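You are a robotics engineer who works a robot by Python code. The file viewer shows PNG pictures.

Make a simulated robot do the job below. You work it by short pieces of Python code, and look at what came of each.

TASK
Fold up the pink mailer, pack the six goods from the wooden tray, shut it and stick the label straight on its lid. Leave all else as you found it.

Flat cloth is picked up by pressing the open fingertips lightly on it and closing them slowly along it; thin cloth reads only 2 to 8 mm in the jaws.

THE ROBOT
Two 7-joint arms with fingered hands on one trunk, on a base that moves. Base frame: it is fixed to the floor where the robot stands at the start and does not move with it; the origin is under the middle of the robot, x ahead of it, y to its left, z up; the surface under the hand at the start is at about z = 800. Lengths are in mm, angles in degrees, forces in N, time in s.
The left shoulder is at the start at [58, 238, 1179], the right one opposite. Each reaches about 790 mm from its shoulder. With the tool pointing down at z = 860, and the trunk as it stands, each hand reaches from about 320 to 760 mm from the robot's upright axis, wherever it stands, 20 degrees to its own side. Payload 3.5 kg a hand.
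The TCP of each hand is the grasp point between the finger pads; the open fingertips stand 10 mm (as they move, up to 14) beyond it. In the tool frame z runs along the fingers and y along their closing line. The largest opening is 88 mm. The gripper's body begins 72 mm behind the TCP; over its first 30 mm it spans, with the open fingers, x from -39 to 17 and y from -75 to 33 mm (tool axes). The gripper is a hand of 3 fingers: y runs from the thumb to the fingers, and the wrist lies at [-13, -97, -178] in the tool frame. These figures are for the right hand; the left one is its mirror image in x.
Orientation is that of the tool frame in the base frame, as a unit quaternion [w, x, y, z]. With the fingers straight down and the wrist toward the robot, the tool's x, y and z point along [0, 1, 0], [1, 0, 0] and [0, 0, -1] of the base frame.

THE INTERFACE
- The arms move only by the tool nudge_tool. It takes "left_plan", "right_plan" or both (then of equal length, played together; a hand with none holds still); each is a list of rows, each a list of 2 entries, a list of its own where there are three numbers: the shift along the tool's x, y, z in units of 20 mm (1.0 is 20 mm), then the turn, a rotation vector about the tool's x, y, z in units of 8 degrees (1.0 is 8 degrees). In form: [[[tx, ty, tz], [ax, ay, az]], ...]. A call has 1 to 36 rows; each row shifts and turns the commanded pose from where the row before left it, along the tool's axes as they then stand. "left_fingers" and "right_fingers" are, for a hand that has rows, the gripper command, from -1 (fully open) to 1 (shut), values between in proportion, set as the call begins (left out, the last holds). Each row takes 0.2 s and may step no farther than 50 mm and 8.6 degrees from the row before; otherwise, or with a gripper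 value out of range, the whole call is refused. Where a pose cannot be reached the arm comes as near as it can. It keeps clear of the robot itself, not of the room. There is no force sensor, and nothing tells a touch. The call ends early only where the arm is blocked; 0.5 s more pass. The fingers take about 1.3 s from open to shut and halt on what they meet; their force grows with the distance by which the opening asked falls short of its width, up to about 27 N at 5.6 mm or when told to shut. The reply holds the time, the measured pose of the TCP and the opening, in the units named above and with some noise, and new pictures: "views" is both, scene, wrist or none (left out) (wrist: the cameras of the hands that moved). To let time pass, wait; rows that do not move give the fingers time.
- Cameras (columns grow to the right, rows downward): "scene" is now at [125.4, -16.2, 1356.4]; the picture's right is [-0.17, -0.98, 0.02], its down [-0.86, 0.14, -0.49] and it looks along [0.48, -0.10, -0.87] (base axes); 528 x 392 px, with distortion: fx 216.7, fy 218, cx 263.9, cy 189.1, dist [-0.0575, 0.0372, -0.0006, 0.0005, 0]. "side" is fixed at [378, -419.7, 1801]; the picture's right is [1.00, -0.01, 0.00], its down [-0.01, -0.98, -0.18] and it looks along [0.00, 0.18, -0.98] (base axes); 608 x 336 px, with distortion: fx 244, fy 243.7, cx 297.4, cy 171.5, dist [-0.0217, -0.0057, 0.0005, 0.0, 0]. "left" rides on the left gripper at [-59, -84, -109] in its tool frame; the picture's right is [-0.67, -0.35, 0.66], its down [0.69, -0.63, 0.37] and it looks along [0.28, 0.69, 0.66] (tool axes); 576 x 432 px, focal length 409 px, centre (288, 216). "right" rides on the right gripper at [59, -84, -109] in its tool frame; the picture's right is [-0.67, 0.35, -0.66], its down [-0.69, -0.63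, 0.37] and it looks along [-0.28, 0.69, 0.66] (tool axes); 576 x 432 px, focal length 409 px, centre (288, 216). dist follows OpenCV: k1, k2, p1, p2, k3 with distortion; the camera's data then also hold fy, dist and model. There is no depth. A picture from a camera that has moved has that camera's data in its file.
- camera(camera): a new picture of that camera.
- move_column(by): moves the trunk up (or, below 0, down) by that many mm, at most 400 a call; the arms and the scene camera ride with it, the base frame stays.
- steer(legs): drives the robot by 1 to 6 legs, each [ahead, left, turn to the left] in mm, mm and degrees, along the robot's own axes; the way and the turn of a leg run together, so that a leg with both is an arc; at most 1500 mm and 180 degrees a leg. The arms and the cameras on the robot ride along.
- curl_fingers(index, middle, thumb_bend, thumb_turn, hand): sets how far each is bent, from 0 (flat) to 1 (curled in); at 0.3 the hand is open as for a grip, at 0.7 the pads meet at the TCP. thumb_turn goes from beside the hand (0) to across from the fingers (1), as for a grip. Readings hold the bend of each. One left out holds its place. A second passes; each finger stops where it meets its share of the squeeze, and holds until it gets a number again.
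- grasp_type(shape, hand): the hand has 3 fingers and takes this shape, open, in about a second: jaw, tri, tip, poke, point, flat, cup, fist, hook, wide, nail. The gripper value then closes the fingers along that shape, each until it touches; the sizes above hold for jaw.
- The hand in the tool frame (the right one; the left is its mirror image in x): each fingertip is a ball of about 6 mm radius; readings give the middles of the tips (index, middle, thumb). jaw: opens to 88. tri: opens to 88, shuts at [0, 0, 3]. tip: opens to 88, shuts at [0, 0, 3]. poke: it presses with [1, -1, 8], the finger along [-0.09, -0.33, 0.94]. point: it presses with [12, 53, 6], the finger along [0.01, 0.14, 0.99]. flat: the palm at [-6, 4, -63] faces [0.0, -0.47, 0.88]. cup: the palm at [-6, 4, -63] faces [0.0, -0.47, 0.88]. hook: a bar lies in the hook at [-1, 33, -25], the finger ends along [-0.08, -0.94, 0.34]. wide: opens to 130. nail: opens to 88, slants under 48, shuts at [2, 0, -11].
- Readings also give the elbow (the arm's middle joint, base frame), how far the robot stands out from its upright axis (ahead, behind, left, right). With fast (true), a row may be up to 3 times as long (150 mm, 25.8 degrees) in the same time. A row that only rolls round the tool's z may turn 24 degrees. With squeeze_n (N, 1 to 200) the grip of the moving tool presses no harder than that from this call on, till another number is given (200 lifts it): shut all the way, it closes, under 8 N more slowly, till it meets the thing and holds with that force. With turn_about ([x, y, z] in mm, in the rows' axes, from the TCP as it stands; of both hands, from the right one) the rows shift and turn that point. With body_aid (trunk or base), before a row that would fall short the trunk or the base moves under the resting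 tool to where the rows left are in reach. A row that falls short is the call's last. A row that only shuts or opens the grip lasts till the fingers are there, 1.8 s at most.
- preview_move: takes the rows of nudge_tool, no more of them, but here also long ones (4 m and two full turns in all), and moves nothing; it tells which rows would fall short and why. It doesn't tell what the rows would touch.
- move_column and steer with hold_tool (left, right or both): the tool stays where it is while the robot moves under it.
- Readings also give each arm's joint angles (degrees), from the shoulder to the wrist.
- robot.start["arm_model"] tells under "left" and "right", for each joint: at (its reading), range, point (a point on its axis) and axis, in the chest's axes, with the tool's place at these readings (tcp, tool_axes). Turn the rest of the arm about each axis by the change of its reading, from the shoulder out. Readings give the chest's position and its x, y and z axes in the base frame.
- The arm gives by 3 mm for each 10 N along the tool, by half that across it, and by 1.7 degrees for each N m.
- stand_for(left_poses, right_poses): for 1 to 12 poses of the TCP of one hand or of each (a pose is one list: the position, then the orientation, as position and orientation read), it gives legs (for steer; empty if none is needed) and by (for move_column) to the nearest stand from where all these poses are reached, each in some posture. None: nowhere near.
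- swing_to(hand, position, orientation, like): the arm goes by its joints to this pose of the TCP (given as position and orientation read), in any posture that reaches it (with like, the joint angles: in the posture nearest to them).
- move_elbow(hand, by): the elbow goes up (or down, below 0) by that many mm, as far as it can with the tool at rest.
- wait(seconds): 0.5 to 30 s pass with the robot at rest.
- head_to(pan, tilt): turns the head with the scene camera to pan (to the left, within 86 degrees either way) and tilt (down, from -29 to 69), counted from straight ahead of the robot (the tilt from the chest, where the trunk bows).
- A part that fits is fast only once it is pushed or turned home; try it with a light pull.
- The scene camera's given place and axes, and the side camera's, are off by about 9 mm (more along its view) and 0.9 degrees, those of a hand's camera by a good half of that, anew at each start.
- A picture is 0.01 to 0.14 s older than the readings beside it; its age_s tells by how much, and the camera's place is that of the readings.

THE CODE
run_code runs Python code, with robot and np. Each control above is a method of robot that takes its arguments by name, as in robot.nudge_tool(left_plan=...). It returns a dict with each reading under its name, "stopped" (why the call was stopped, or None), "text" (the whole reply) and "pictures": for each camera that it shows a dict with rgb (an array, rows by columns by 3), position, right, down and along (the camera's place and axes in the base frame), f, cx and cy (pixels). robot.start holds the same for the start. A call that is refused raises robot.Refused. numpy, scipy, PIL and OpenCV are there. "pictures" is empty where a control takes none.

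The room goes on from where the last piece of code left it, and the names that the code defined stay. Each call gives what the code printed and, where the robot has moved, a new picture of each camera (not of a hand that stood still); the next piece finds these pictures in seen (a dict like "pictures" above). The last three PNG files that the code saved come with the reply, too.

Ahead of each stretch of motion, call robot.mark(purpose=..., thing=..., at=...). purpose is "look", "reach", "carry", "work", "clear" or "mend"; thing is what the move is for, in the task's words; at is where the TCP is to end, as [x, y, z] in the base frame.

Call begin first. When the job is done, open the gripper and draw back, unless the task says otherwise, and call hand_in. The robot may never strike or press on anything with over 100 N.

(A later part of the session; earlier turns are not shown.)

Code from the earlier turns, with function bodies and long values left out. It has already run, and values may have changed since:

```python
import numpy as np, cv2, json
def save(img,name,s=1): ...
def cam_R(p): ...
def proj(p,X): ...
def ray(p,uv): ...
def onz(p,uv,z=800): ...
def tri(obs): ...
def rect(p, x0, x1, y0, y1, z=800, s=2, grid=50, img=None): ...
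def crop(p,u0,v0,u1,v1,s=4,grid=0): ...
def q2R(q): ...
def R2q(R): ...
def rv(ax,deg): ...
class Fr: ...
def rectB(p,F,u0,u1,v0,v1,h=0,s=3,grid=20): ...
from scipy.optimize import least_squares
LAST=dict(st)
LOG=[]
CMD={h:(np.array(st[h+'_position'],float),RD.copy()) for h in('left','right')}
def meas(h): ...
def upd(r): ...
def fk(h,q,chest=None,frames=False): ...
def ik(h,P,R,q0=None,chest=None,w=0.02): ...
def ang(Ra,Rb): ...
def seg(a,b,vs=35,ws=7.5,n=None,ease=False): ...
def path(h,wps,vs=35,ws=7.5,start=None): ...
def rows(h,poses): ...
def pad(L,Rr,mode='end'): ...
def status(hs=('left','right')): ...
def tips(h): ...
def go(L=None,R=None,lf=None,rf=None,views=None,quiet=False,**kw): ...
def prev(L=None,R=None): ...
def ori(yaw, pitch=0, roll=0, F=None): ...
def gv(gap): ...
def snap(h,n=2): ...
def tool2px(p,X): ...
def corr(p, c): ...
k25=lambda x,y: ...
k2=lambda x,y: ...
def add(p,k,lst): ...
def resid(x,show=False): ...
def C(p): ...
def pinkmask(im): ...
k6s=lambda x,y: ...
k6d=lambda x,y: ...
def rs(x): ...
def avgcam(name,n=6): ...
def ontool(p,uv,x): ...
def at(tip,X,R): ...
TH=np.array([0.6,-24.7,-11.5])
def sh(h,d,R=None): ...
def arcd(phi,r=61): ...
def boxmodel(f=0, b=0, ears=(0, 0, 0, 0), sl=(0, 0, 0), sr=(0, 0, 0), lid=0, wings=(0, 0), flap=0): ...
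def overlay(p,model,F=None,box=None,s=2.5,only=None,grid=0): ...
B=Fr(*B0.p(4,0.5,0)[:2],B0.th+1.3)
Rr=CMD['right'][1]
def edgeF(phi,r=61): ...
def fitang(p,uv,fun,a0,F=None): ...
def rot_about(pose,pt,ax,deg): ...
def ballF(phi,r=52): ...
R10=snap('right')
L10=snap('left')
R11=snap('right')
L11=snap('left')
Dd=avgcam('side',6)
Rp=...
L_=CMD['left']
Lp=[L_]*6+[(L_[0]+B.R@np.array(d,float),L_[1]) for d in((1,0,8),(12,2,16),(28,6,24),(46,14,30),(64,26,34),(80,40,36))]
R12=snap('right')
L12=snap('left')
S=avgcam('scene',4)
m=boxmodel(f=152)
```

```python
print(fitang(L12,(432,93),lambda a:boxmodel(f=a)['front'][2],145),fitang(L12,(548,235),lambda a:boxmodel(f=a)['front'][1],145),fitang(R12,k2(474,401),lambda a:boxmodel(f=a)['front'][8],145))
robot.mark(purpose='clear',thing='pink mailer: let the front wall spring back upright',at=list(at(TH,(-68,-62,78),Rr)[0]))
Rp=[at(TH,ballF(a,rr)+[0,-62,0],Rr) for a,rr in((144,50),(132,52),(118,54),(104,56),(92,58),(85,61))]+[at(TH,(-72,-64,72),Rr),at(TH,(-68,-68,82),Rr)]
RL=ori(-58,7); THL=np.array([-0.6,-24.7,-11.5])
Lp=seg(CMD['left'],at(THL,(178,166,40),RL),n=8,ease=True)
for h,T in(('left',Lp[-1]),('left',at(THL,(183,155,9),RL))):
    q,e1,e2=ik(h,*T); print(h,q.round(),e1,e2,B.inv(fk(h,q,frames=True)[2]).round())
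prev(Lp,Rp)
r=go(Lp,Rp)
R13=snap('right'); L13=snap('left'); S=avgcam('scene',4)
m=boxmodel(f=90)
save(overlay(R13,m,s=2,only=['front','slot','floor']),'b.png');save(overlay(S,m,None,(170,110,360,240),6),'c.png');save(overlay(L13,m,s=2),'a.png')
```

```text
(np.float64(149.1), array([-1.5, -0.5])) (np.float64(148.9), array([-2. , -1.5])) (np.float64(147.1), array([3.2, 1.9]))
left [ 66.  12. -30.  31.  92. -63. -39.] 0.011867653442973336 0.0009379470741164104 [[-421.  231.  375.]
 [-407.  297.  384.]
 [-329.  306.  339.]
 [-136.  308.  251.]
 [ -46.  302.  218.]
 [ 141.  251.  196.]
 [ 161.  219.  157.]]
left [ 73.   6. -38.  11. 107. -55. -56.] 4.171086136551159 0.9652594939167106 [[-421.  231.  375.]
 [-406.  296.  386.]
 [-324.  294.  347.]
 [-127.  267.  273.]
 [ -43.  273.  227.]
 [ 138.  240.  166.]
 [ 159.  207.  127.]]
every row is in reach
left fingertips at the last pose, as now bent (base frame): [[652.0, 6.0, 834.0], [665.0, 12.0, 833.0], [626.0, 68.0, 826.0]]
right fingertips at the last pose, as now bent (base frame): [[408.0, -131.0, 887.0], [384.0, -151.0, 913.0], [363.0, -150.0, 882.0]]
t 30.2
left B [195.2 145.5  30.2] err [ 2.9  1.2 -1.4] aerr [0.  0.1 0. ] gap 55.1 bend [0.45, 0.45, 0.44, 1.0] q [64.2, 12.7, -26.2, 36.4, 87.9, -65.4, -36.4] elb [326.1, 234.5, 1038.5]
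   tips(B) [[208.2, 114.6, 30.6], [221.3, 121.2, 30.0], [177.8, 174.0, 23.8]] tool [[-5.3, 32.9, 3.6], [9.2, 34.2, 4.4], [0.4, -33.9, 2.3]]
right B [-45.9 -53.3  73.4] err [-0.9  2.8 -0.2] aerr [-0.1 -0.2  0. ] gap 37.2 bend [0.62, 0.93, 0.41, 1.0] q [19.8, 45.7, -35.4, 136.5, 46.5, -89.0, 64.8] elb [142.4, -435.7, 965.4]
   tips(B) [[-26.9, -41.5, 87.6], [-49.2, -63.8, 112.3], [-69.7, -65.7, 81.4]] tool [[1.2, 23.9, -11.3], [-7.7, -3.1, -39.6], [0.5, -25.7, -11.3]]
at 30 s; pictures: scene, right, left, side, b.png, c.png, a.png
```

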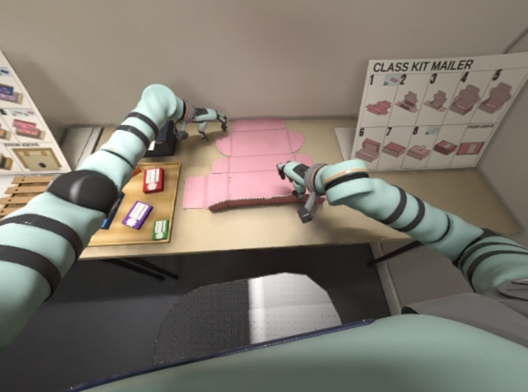

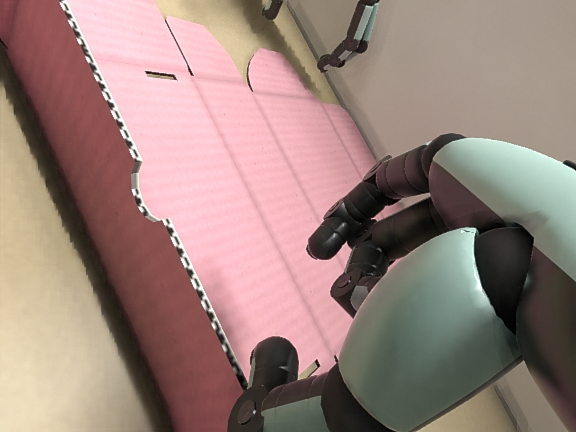

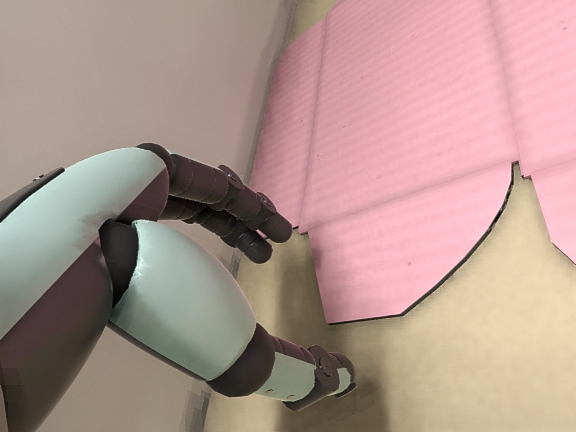

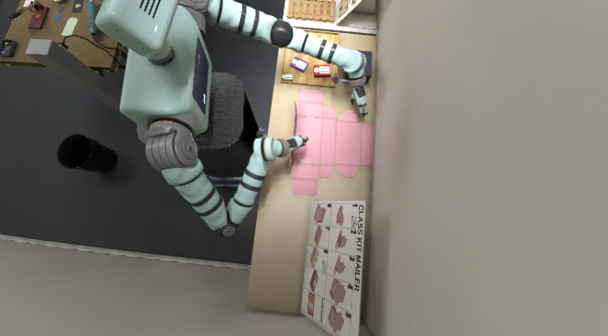

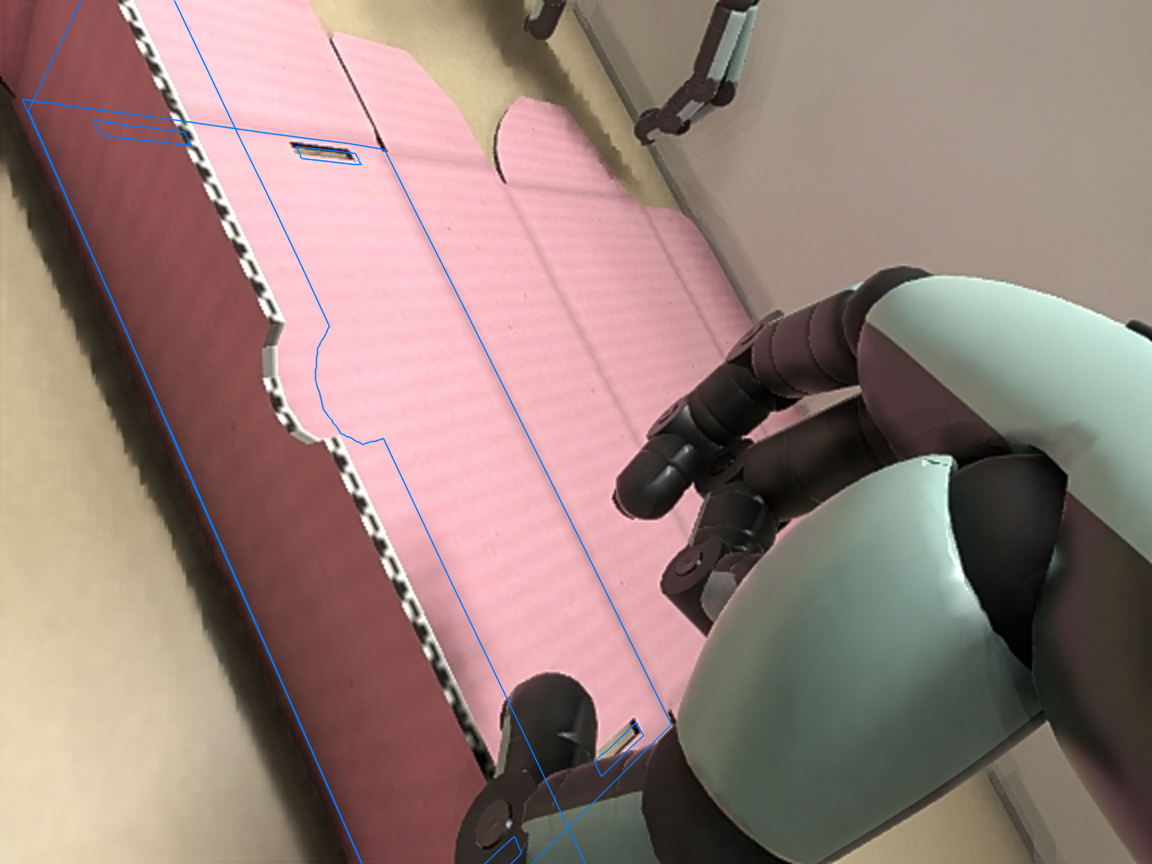

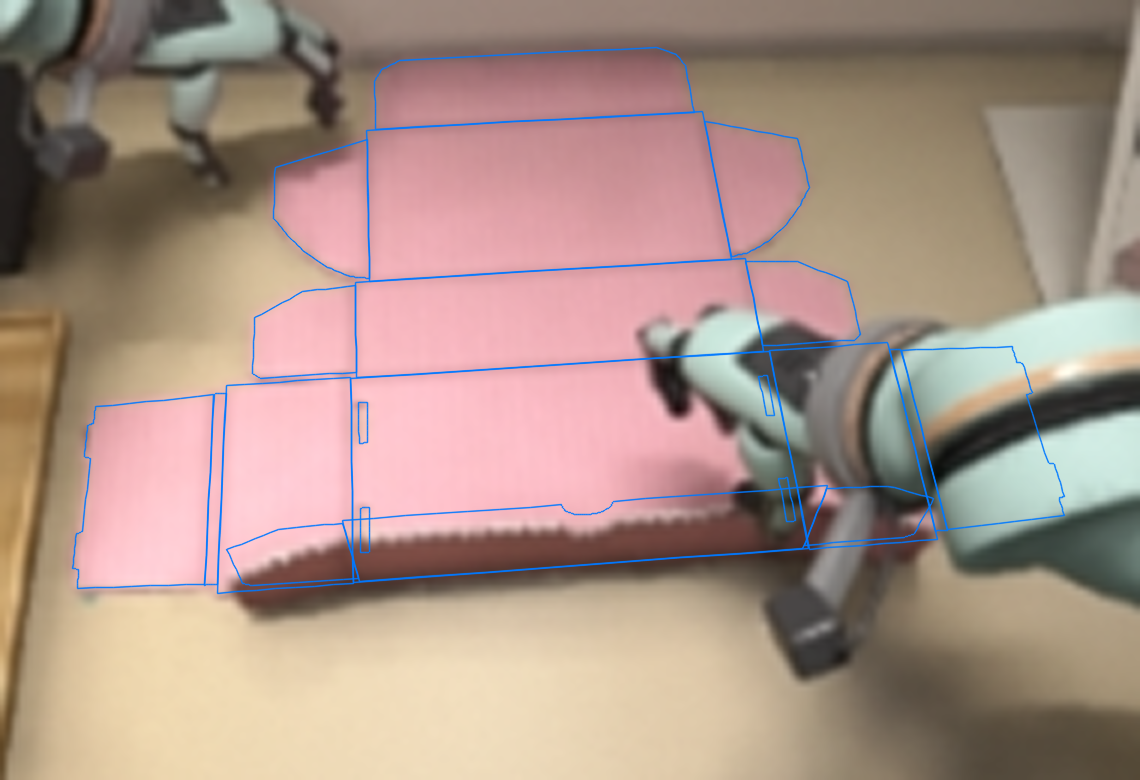

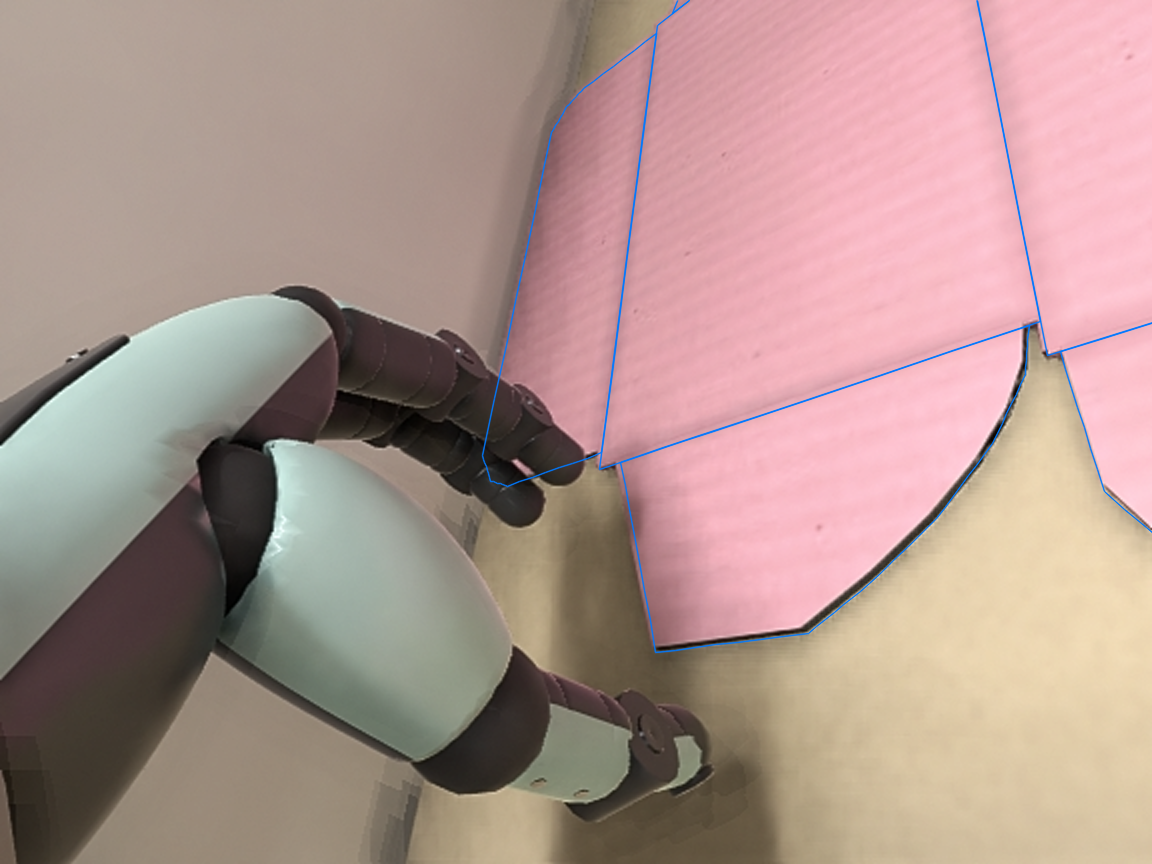

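```python
print(fitang(R13,k2(339,436),lambda a:boxmodel(f=a)['front'][8],80))
Ls=at(THL,(174,159,14),RL); Rh=(B.p(-10,-46,2.5),ori(80,0))
robot.mark(purpose='reach',thing='pink mailer: hold the floor (right), nail to the edge of the lid wing (left)',at=list(Ls[0]))
r=upd(robot.grasp_type(shape='nail',hand='left'))
Rmid=(B.p(-14,-47,55),ori(68,2))
Rp=path('right',[Rmid,(B.p(-10,-46,16),Rh[1],18),(Rh[0],Rh[1],6)])
Lp=seg(CMD['left'],at(THL,(175,163,32),RL),n=6)+seg(at(THL,(175,163,32),RL),Ls,n=len(Rp)-6)
prev(Lp+[at(THL,(174,152,7),RL)],Rp)
r=go(Lp,Rp,lf=gv(36),rf=-1)
L14=snap('left'); save(overlay(L14,m,s=2),'a.png'); print(LAST['chest position'])
```

```text
(np.float64(82.0), array([1.9, 6.5]))
every row is in reach
left fingertips at the last pose, as now bent (base frame): [[659.0, -19.0, 804.0], [640.0, 35.0, 838.0], [614.0, 69.0, 793.0]]
right fingertips at the last pose, as now bent (base frame): [[429.0, -110.0, 813.0], [431.0, -139.0, 842.0], [417.0, -158.0, 814.0]]
t 34.1
left B [191.2 137.8   4.8] err [ 3.   0.4 -0.8] aerr [-0.1  0.  -0.1] gap 36.7 bend [0.62, 0.93, 0.42, 1.0] q [64.7, 9.7, -25.4, 29.7, 87.7, -61.6, -42.6] elb [325.0, 221.1, 1034.5]
   tips(B) [[201.9, 118.1, 18.9], [193.5, 148.9, 43.3], [176.4, 160.0, 13.8]] tool [[-1.4, 23.9, -11.2], [7.8, -3.5, -39.2], [-0.8, -25.4, -12.2]]
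right B [-10.6 -43.5   7.6] err [-0.6  2.5  5.1] aerr [ 0.2 -0.1 -0.2] gap 87.8 bend [0.3, 0.93, 0.28, 0.97] q [37.1, 50.3, -46.9, 105.3, 90.9, -64.1, -12.2] elb [210.2, -438.7, 1010.8]
   tips(B) [[-1.7, 5.1, 4.9], [-3.6, -48.1, 47.2], [-19.2, -94.6, 6.9]] tool [[-0.1, 49.4, 2.9], [-7.7, -3.1, -39.6], [-0.5, -51.8, 0.5]]
[4.1, -1.6, 1176.4]
at 34 s; pictures: scene, right, left, side, a.png
```

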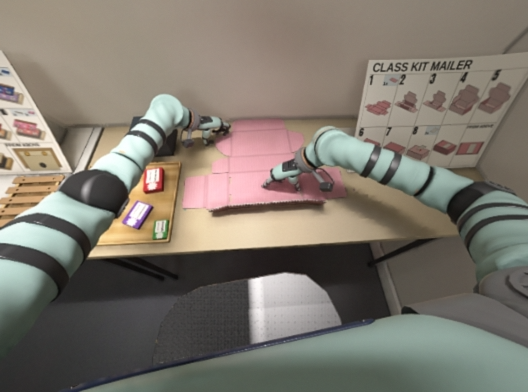

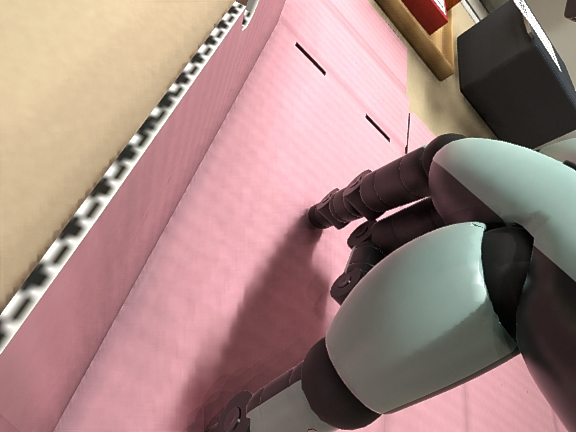

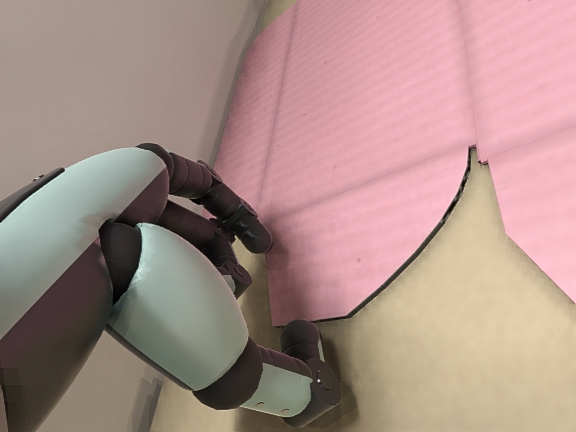

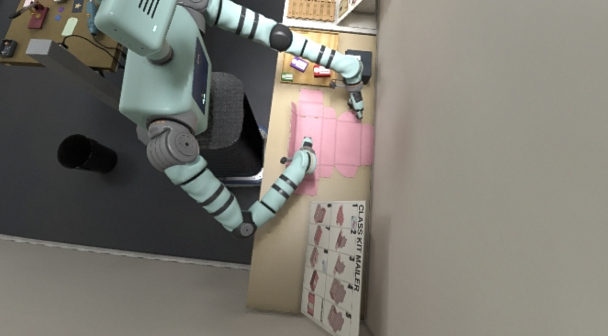

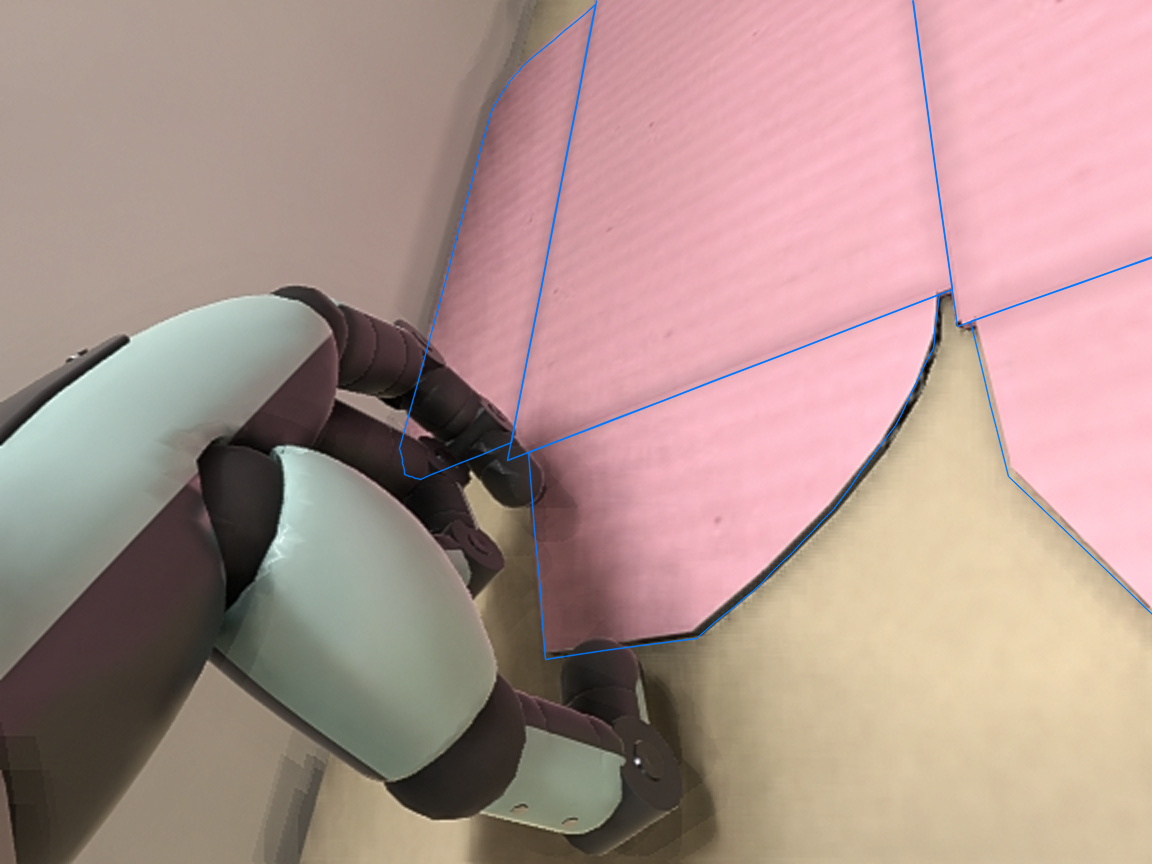

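```python
robot.mark(purpose='work',thing='pink mailer: lift the left wing of the lid by its edge',at=list(at(THL,(172,138,52),RL)[0]))
u=172; ev=148.0; hv=96.7; h0=8.0
def liftpts(ev,hv,h0,angs,pl,sv=1):
    r=abs(ev-hv); out=[]
    for a,p in zip(angs,pl):
        t=np.radians(a); out.append((hv+sv*((r-p)*np.cos(t)+5.2),h0+(r-p)*np.sin(t)))
    return out
vh=[(157.5,9),(155,h0),(152.5,h0)]+liftpts(ev,hv,h0,[0.2,2,4.5,8,12,17,23,30,37,44,51],[2.6,3.2,3.8,4.3,4.6,4.8,5,5,5,5,4.6])
print(np.round(vh,1))
r=go([at(THL,(u,v,h),RL) for v,h in vh],None)
L15=snap('left'); save(overlay(L15,boxmodel(f=82,wings=(52,0)),s=2),'a.png'); status(['right'])
```

```text
[[157.5   9. ]
 [155.    8. ]
 [152.5   8. ]
 [150.6   8.2]
 [150.    9.7]
 [149.3  11.7]
 [148.4  14.5]
 [147.6  17.7]
 [146.4  21.6]
 [144.5  26.1]
 [142.   31.1]
 [138.9  35.9]
 [135.2  40.2]
 [131.3  44.3]]
t 37.6
left B [188.6 110.2  36.1] err [2.4 0.6 0.2] aerr [ 0.1 -0.1 -0.1] gap 36.4 bend [0.62, 0.93, 0.42, 1.0] q [64.6, 10.0, -27.8, 38.6, 84.3, -64.2, -31.3] elb [327.0, 218.4, 1039.3]
   tips(B) [[199.2, 90.5, 50.1], [190.8, 121.3, 74.6], [173.9, 131.6, 44.0]] tool [[-1.4, 23.9, -11.2], [7.8, -3.5, -39.2], [-1.2, -24.8, -11.0]]
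right B [-10.1 -43.8   7.8] err [-0.1  2.2  5.3] aerr [ 0.1 -0.1 -0.3] gap 73.1 bend [0.31, 0.93, 0.38, 0.97] q [37.2, 50.4, -46.9, 105.4, 90.8, -64.2, -11.8] elb [210.2, -438.7, 1010.8]
   tips(B) [[-0.8, 5.0, 6.6], [-3.2, -48.3, 47.4], [-19.1, -94.4, 7.0]] tool [[-0.5, 49.6, 1.3], [-7.7, -3.1, -39.6], [-0.2, -51.4, 0.7]]
at 38 s; pictures: scene, right, left, side, a.png
```

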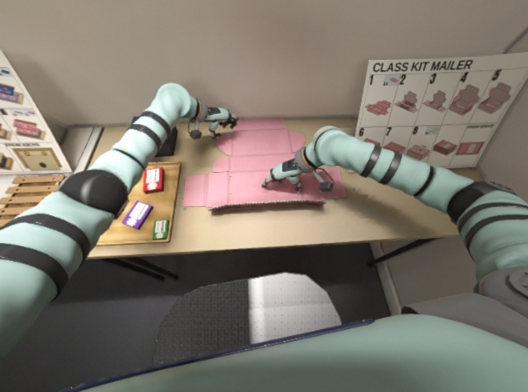

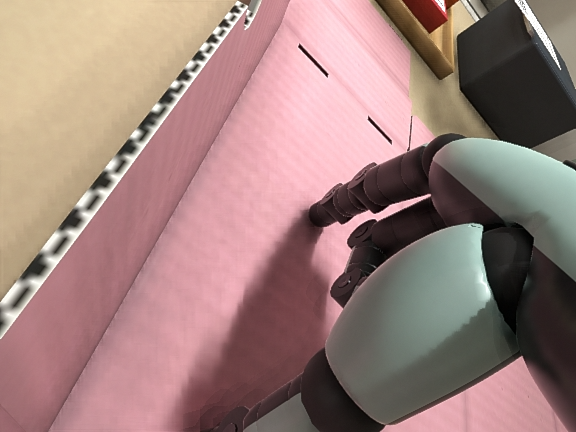

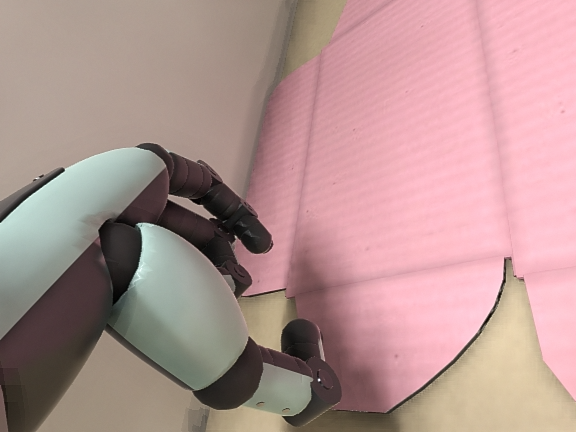

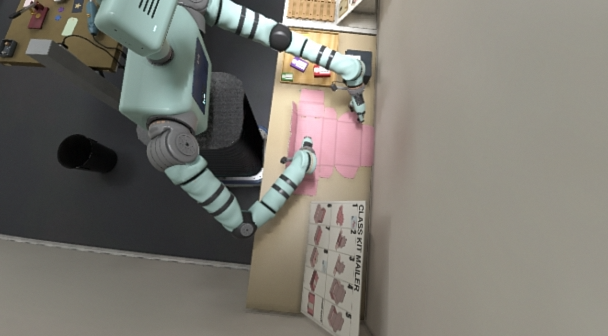

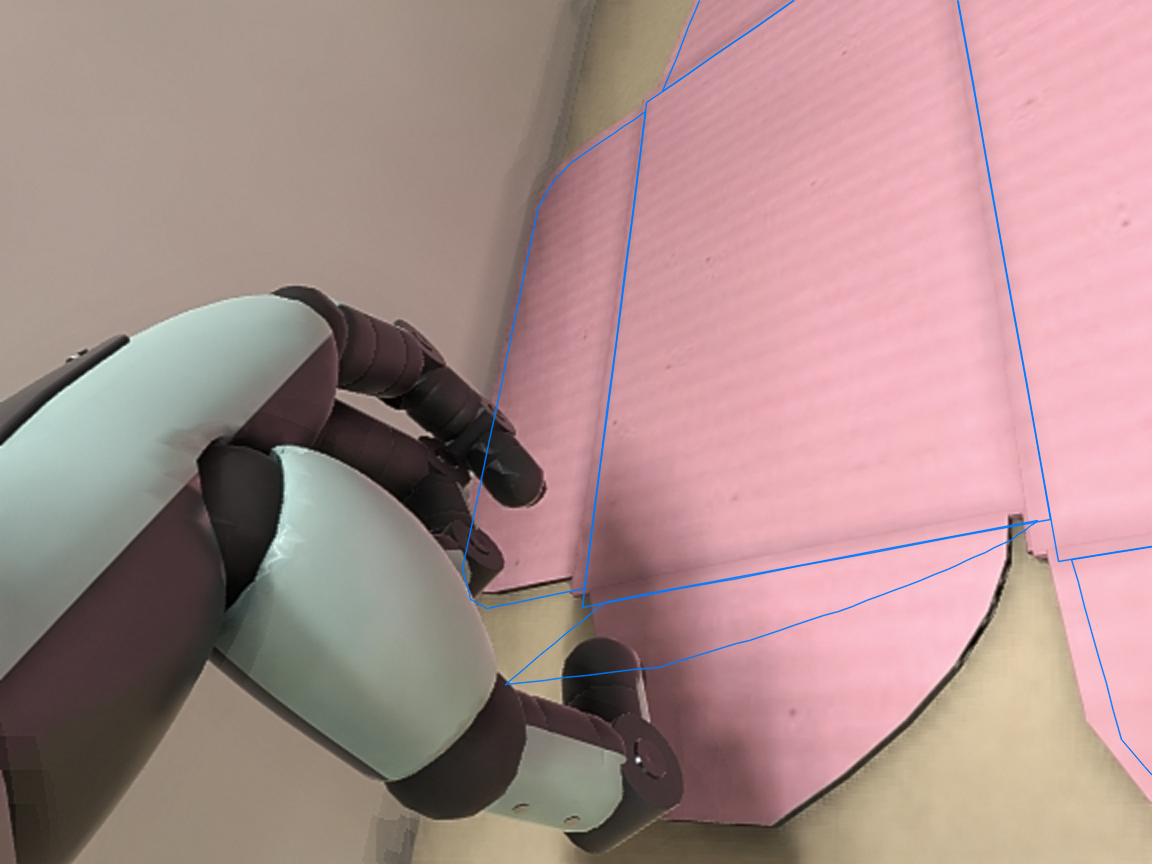

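```python
save(np.hstack([rectB(C(p),B,100,240,70,170,1.3,7,10) for p in(L14,L15)]),'a.png')
save(np.hstack([crop(L14,300,240,430,340,6),crop(L15,360,330,490,430,6)]),'b.png')
```

```text
at 38 s; pictures: a.png, b.png
```

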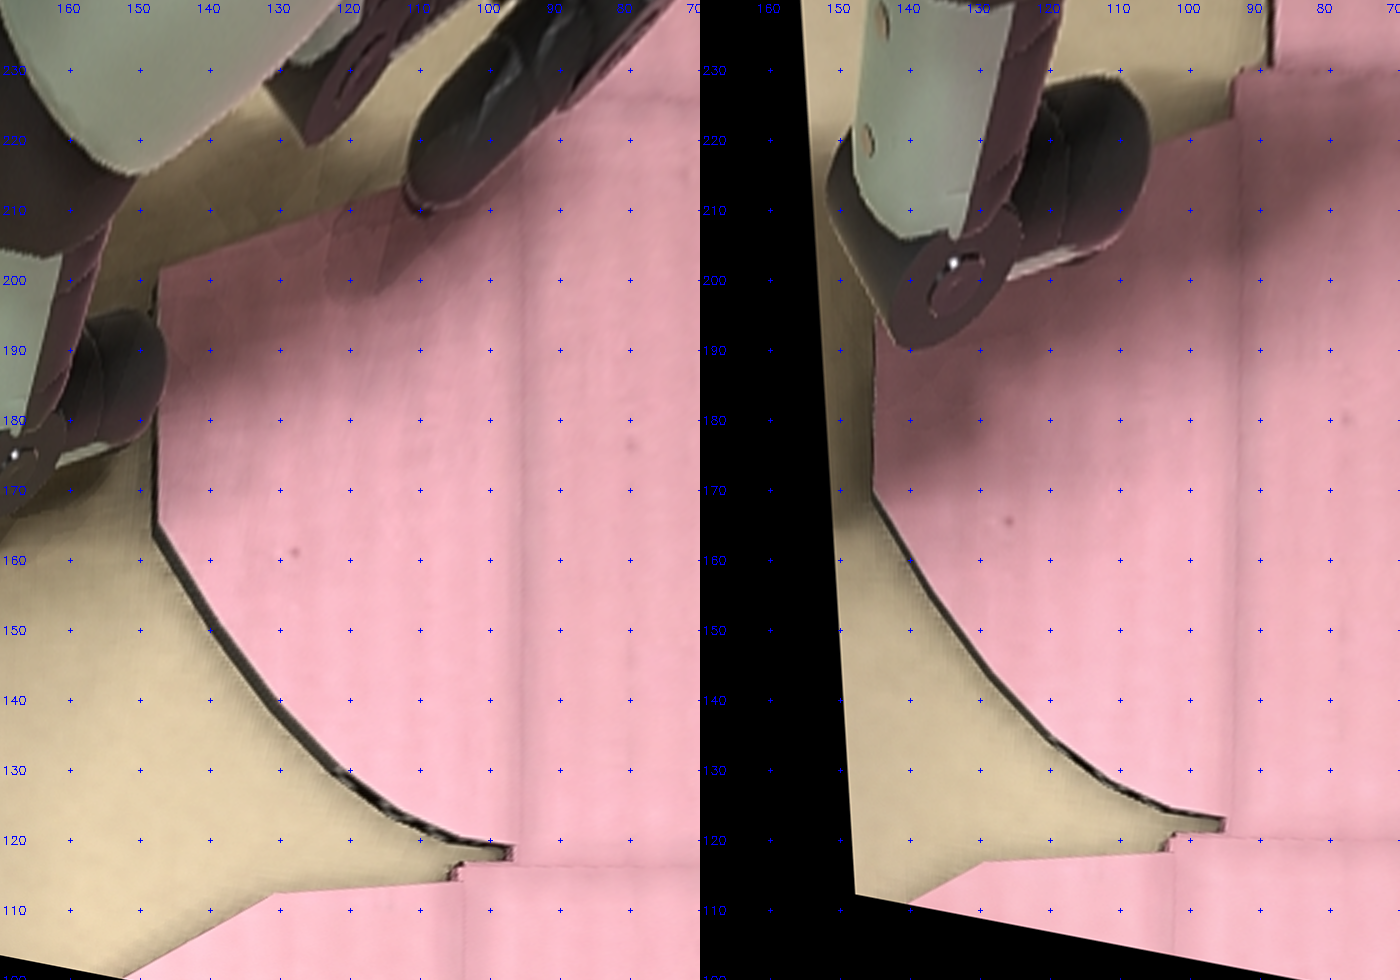

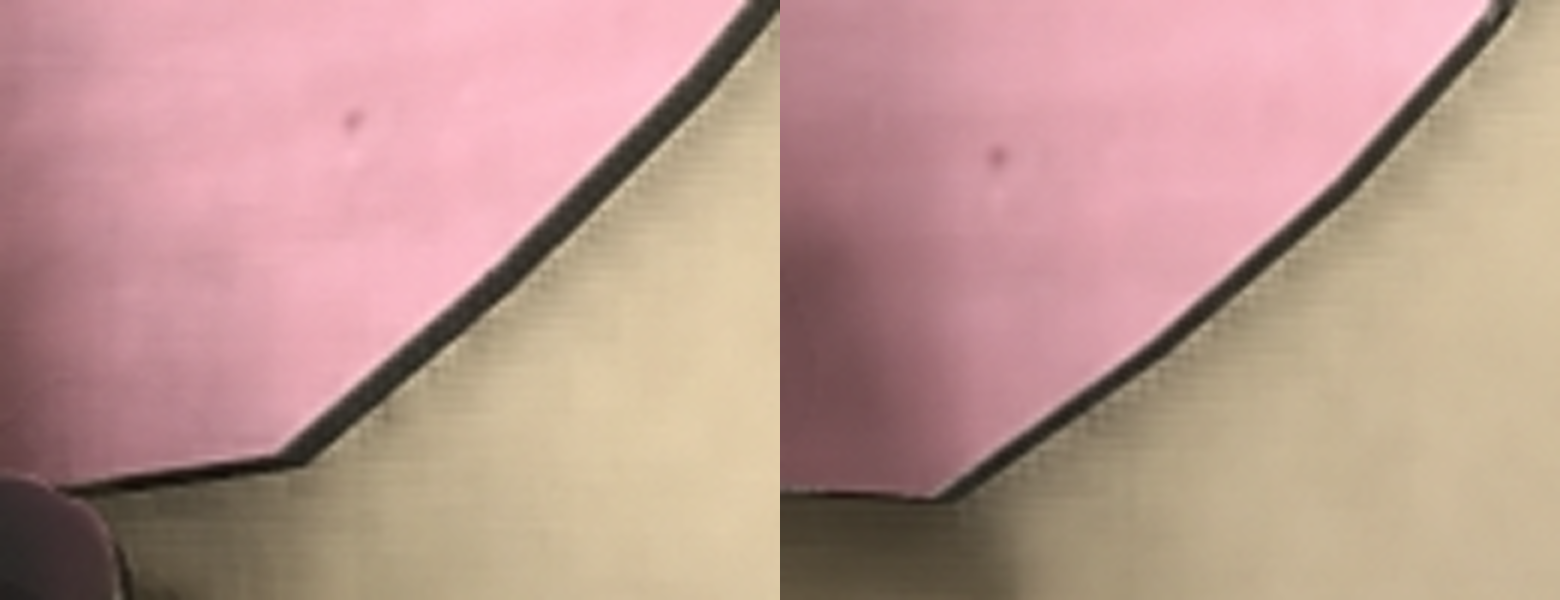

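```python
def fitpose(obs,F0=None,fitz=False,pri=None):
    # obs: (pic,(px),(u,v,h) in box frame)
    F0=B if F0 is None else F0
    def f(x):
        F=Fr(*F0.p(x[0],x[1],0)[:2],F0.th+x[2],800+(x[3] if fitz else 0))
        return np.r_[np.concatenate([proj(C(p),F.p(X))[0]-np.array(uv) for p,uv,X in obs]),x[3]/1.0]
    s=least_squares(f,np.zeros(4),loss='soft_l1'); x=s.x
    print('shift',x.round(2),'res',s.fun.round(1)); return Fr(*F0.p(x[0],x[1],0)[:2],F0.th+x[2])
R15=snap('right'); S=avgcam('scene',8); Dd=avgcam('side',8)
m=boxmodel(f=82)
save(overlay(R15,m,box=(200,0,460,200),s=5,grid=20),'a.png'); save(overlay(S,m,None,(170,110,360,240),7),'b.png'); save(overlay(Dd,m,None,(260,80,380,210),8),'c.png')
print(LAST['robot x, y, heading'],[l['robot x, y, heading'] for l in LOG[-4:]],[l['chest position'] for l in LOG[-4:]])
```

```text
[-1.0, 4.8, 0.1] [[-1.0, 4.8, 0.1], [-1.0, 4.8, 0.1], [-1.0, 4.8, 0.1], [-1.0, 4.8, 0.1]] [[1.0, 0.1, 1177.9], [5.7, -0.2, 1176.1], [4.1, -1.6, 1176.4], [4.3, -1.6, 1176.3]]
at 40 s; pictures: a.png, b.png, c.png
```

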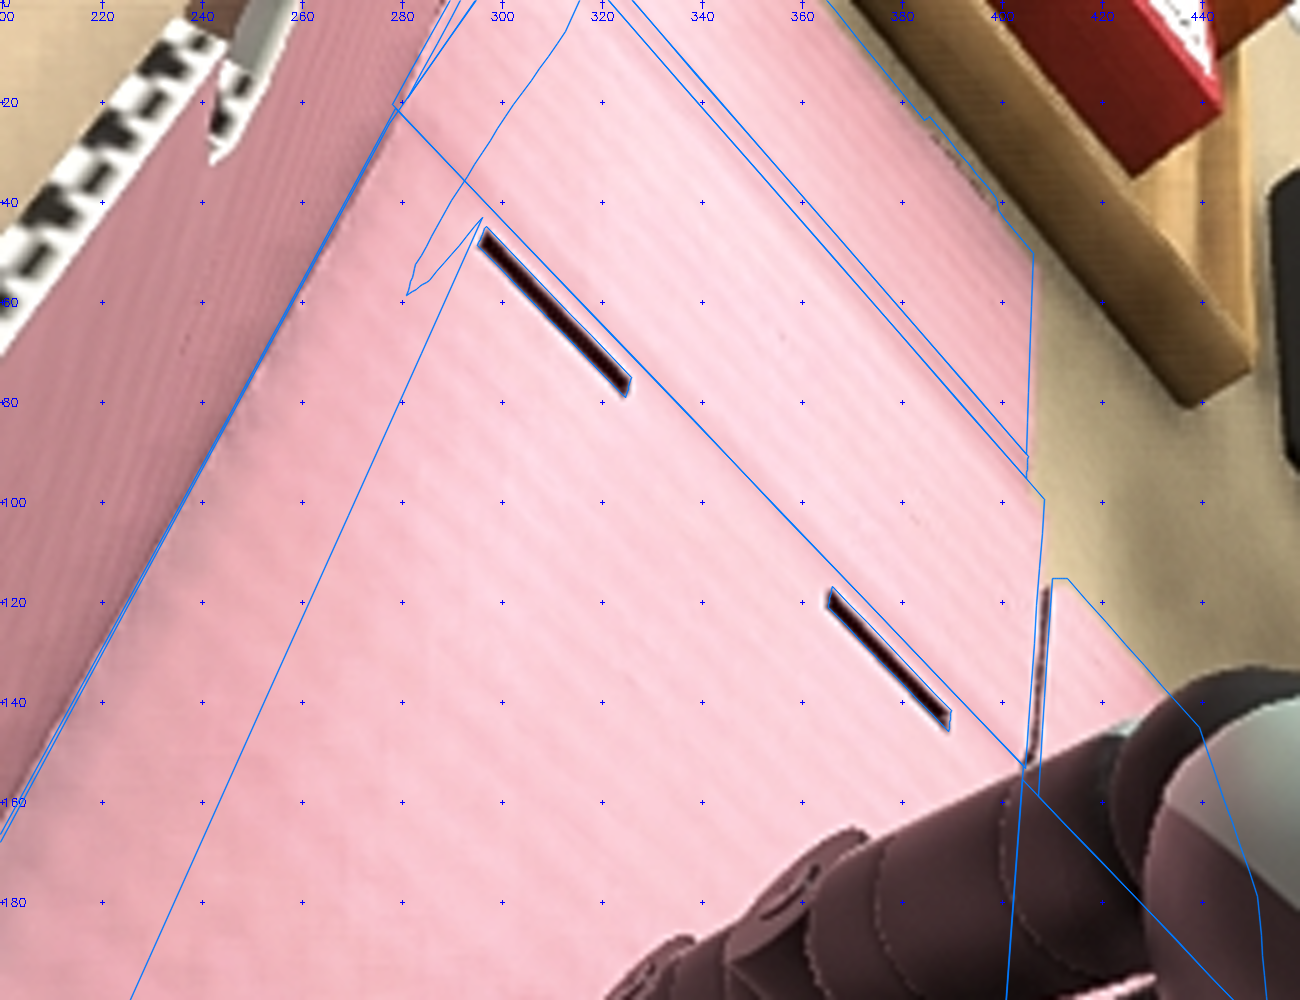

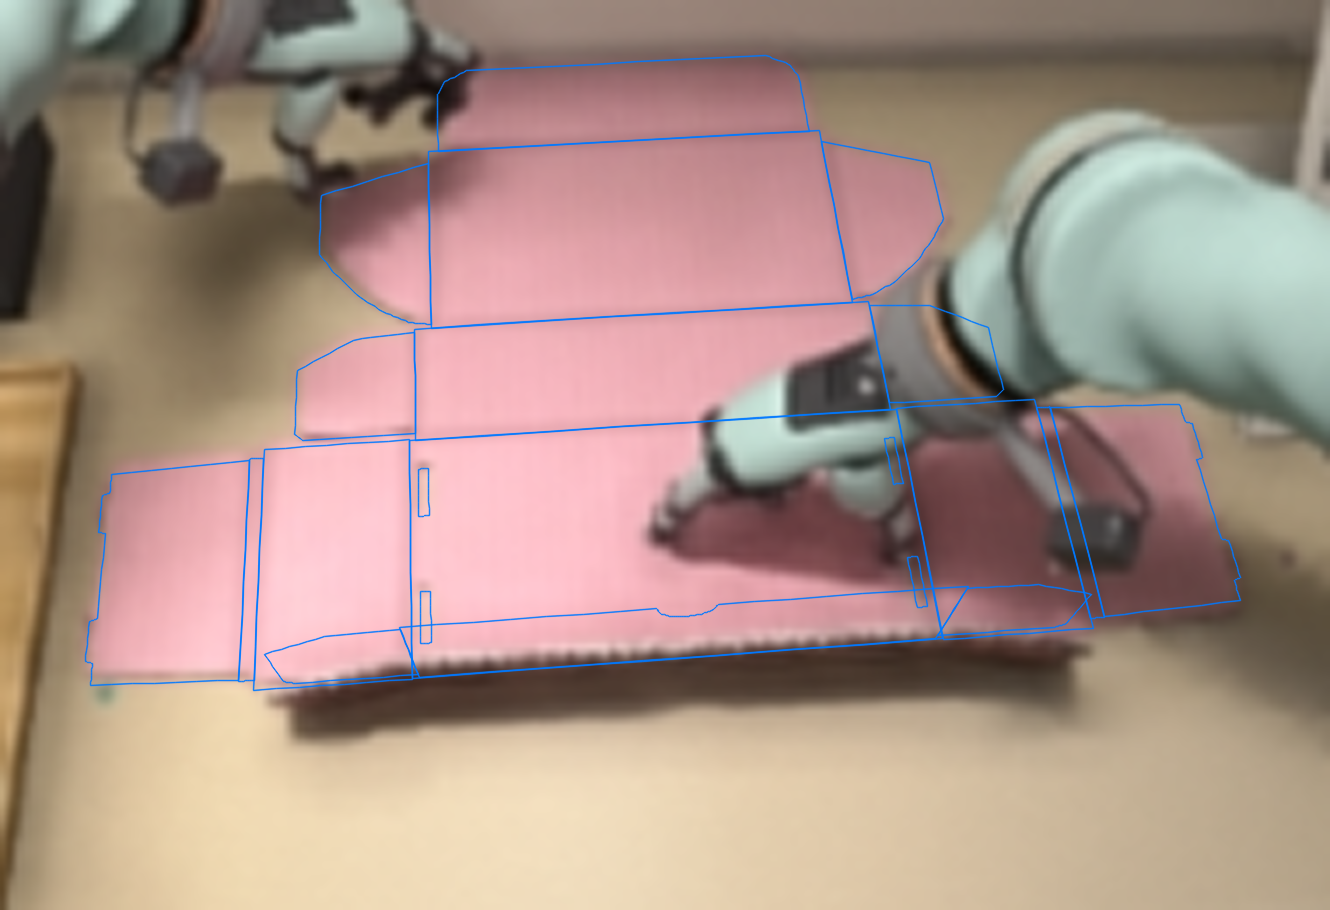

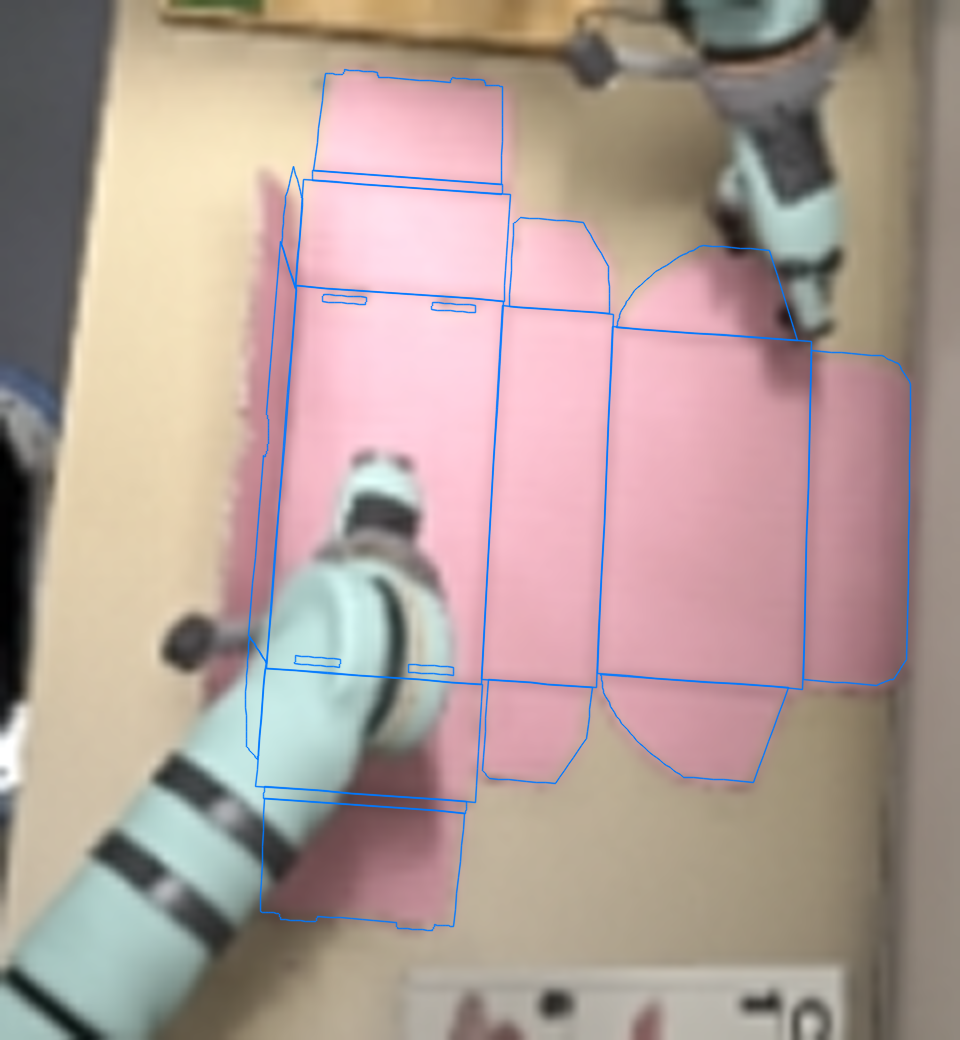

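```python
robot.mark(purpose='mend',thing='pink mailer: lift the left wing of the lid by its edge, second try',at=list(at(THL,(176,128,44),RL)[0]))
u=177; ev=145.0; hv=93.5; h0=7.3
vh=[(146,30),(155,17),(155.5,10),(153,h0),(150,h0)]+liftpts(ev,hv,h0,[0.2,2.2,5,9,15,22,30,38,46,52],[3.2,4.8,6.3,7.8,8.8,9.4,9.4,9,8.4,7.8])
Lp=[at(THL,(u,v,h),RL) for v,h in vh]
Rp=seg(CMD['right'],sh('right',(0,0,-2.5)),n=3)
r=go(Lp,Rp)
L16=snap('left'); save(overlay(L16,boxmodel(f=66,wings=(52,0)),s=2),'a.png')
```

```text
t 43.5
left B [193.3 105.   32.6] err [ 2.   1.1 -0.7] aerr [ 0.1 -0.1 -0.1] gap 35.8 bend [0.62, 0.93, 0.42, 1.0] q [66.4, 8.3, -26.4, 33.8, 84.4, -63.2, -34.4] elb [332.0, 208.9, 1045.0]
   tips(B) [[203.9, 85.3, 46.6], [195.5, 116.1, 71.1], [178.5, 125.8, 40.0]] tool [[-1.4, 23.9, -11.2], [7.8, -3.5, -39.2], [-1.5, -24.4, -10.4]]
right B [-10.9 -43.5   9.5] err [-0.9  2.5  9.5] aerr [ 0.7 -0.  -0.6] gap 73.5 bend [0.33, 0.93, 0.38, 0.97] q [37.0, 50.3, -46.7, 105.3, 90.9, -63.8, -12.1] elb [211.8, -437.5, 1010.7]
   tips(B) [[-1.5, 1.4, 7.5], [-3.9, -48.5, 49.0], [-21.9, -93.7, 9.2]] tool [[-0.9, 45.8, 2.5], [-7.7, -3.1, -39.6], [1.6, -51.3, -0.3]]
at 44 s; pictures: scene, left, side, a.png
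```

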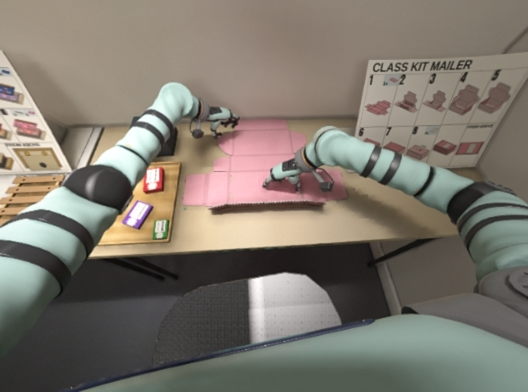

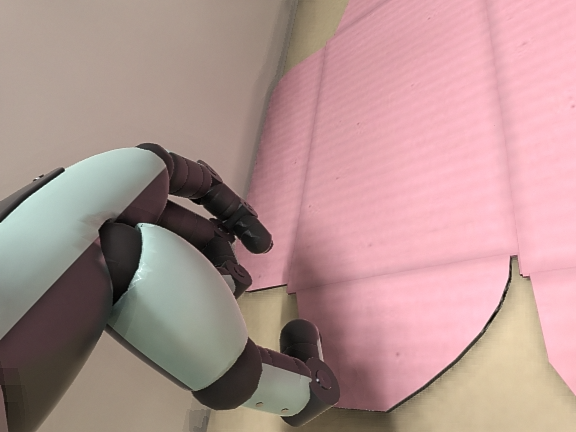

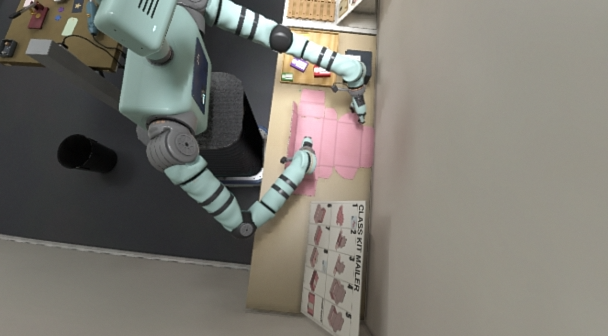

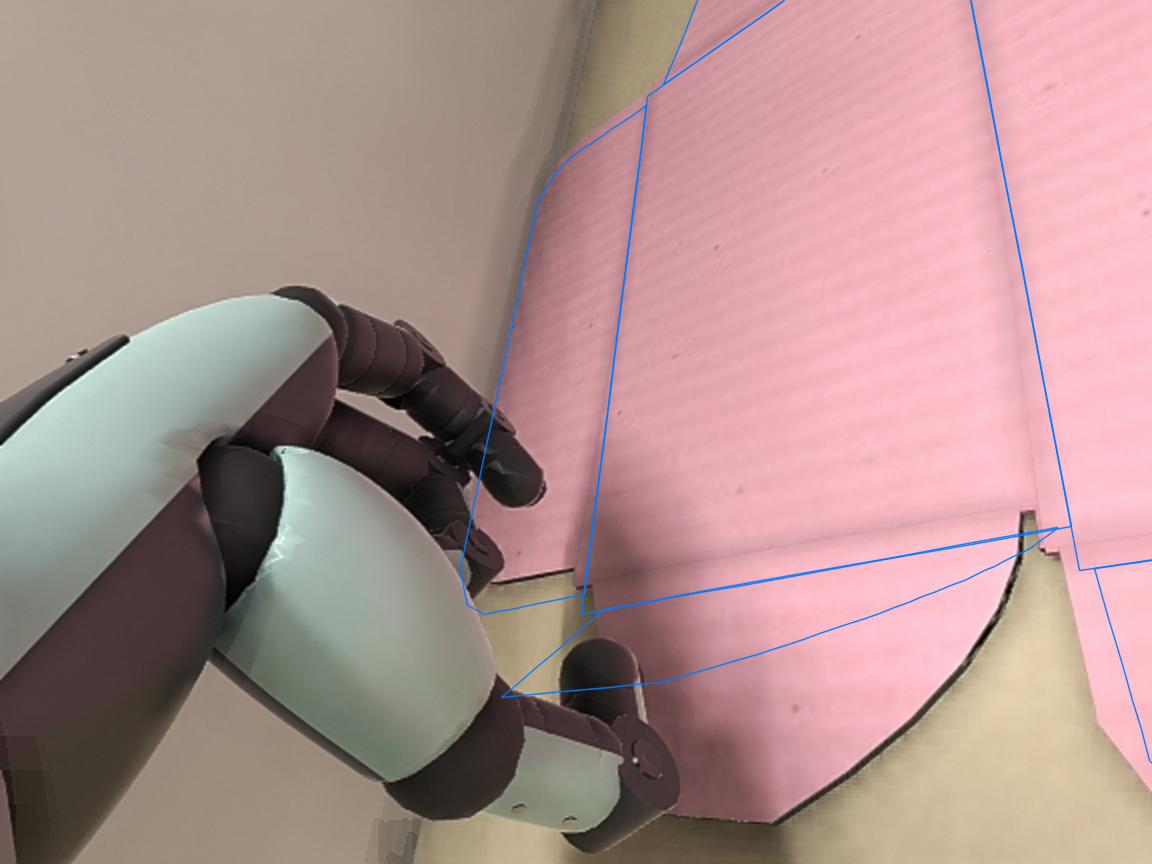

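```python
B=Fr(*B.p(1,-0.5,0)[:2],B.th-1.3)
Rg=(B.p(-74,55,80),ori(12,0)); Lw=(B.p(112,265,45),ori(-82,3))
for h,T in(('right',Rg),('right',(B.p(-74,55,42),ori(12,0))),('left',Lw),('left',(B.p(108,172,0),ori(-85,3)))):
    q,e1,e2=ik(h,*T); print(h,q.round(),round(e1,1),round(e2,1),B.inv(fk(h,q,frames=True)[2][3:]).round().tolist())
Rp=path('right',[(B.p(-12,-40,30),ori(76,0),14),(B.p(-35,-5,82),ori(50,0)),Rg])
Lp=path('left',[(B.p(170,150,55),ori(-64,6)),(B.p(112,235,60),Lw[1])])
prev(Lp,Rp); print(len(Lp),len(Rp))
```

```text
right [  11.   -8.  -33.  126.   20. -123.   62.] 0.0 0.0 [[-341.0, -121.0, 81.0], [-276.0, -65.0, 124.0], [-166.0, 22.0, 258.0], [-134.0, 29.0, 214.0]]
right [  10.   -2.  -36.  122.   19. -115.   65.] 0.0 0.0 [[-340.0, -155.0, 76.0], [-277.0, -90.0, 106.0], [-166.0, 22.0, 220.0], [-134.0, 29.0, 176.0]]
left [ 56.  27. -23.  52. 109. -98. -45.] 0.0 0.0 [[-176.0, 397.0, 225.0], [-82.0, 401.0, 208.0], [110.0, 372.0, 218.0], [115.0, 337.0, 175.0]]
left [ 57.  16. -26.  45. 100. -89. -50.] 0.0 0.0 [[-167.0, 337.0, 210.0], [-76.0, 330.0, 182.0], [111.0, 279.0, 173.0], [114.0, 244.0, 130.0]]
every row is in reach
left fingertips at the last pose, as now bent (base frame): [[575.0, 109.0, 874.0], [583.0, 137.0, 901.0], [573.0, 156.0, 872.0]]
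right fingertips at the last pose, as now bent (base frame): [[417.0, -22.0, 877.0], [369.0, -35.0, 920.0], [321.0, -32.0, 879.0]]
5 13
at 46 s; pictures: scene, side
```

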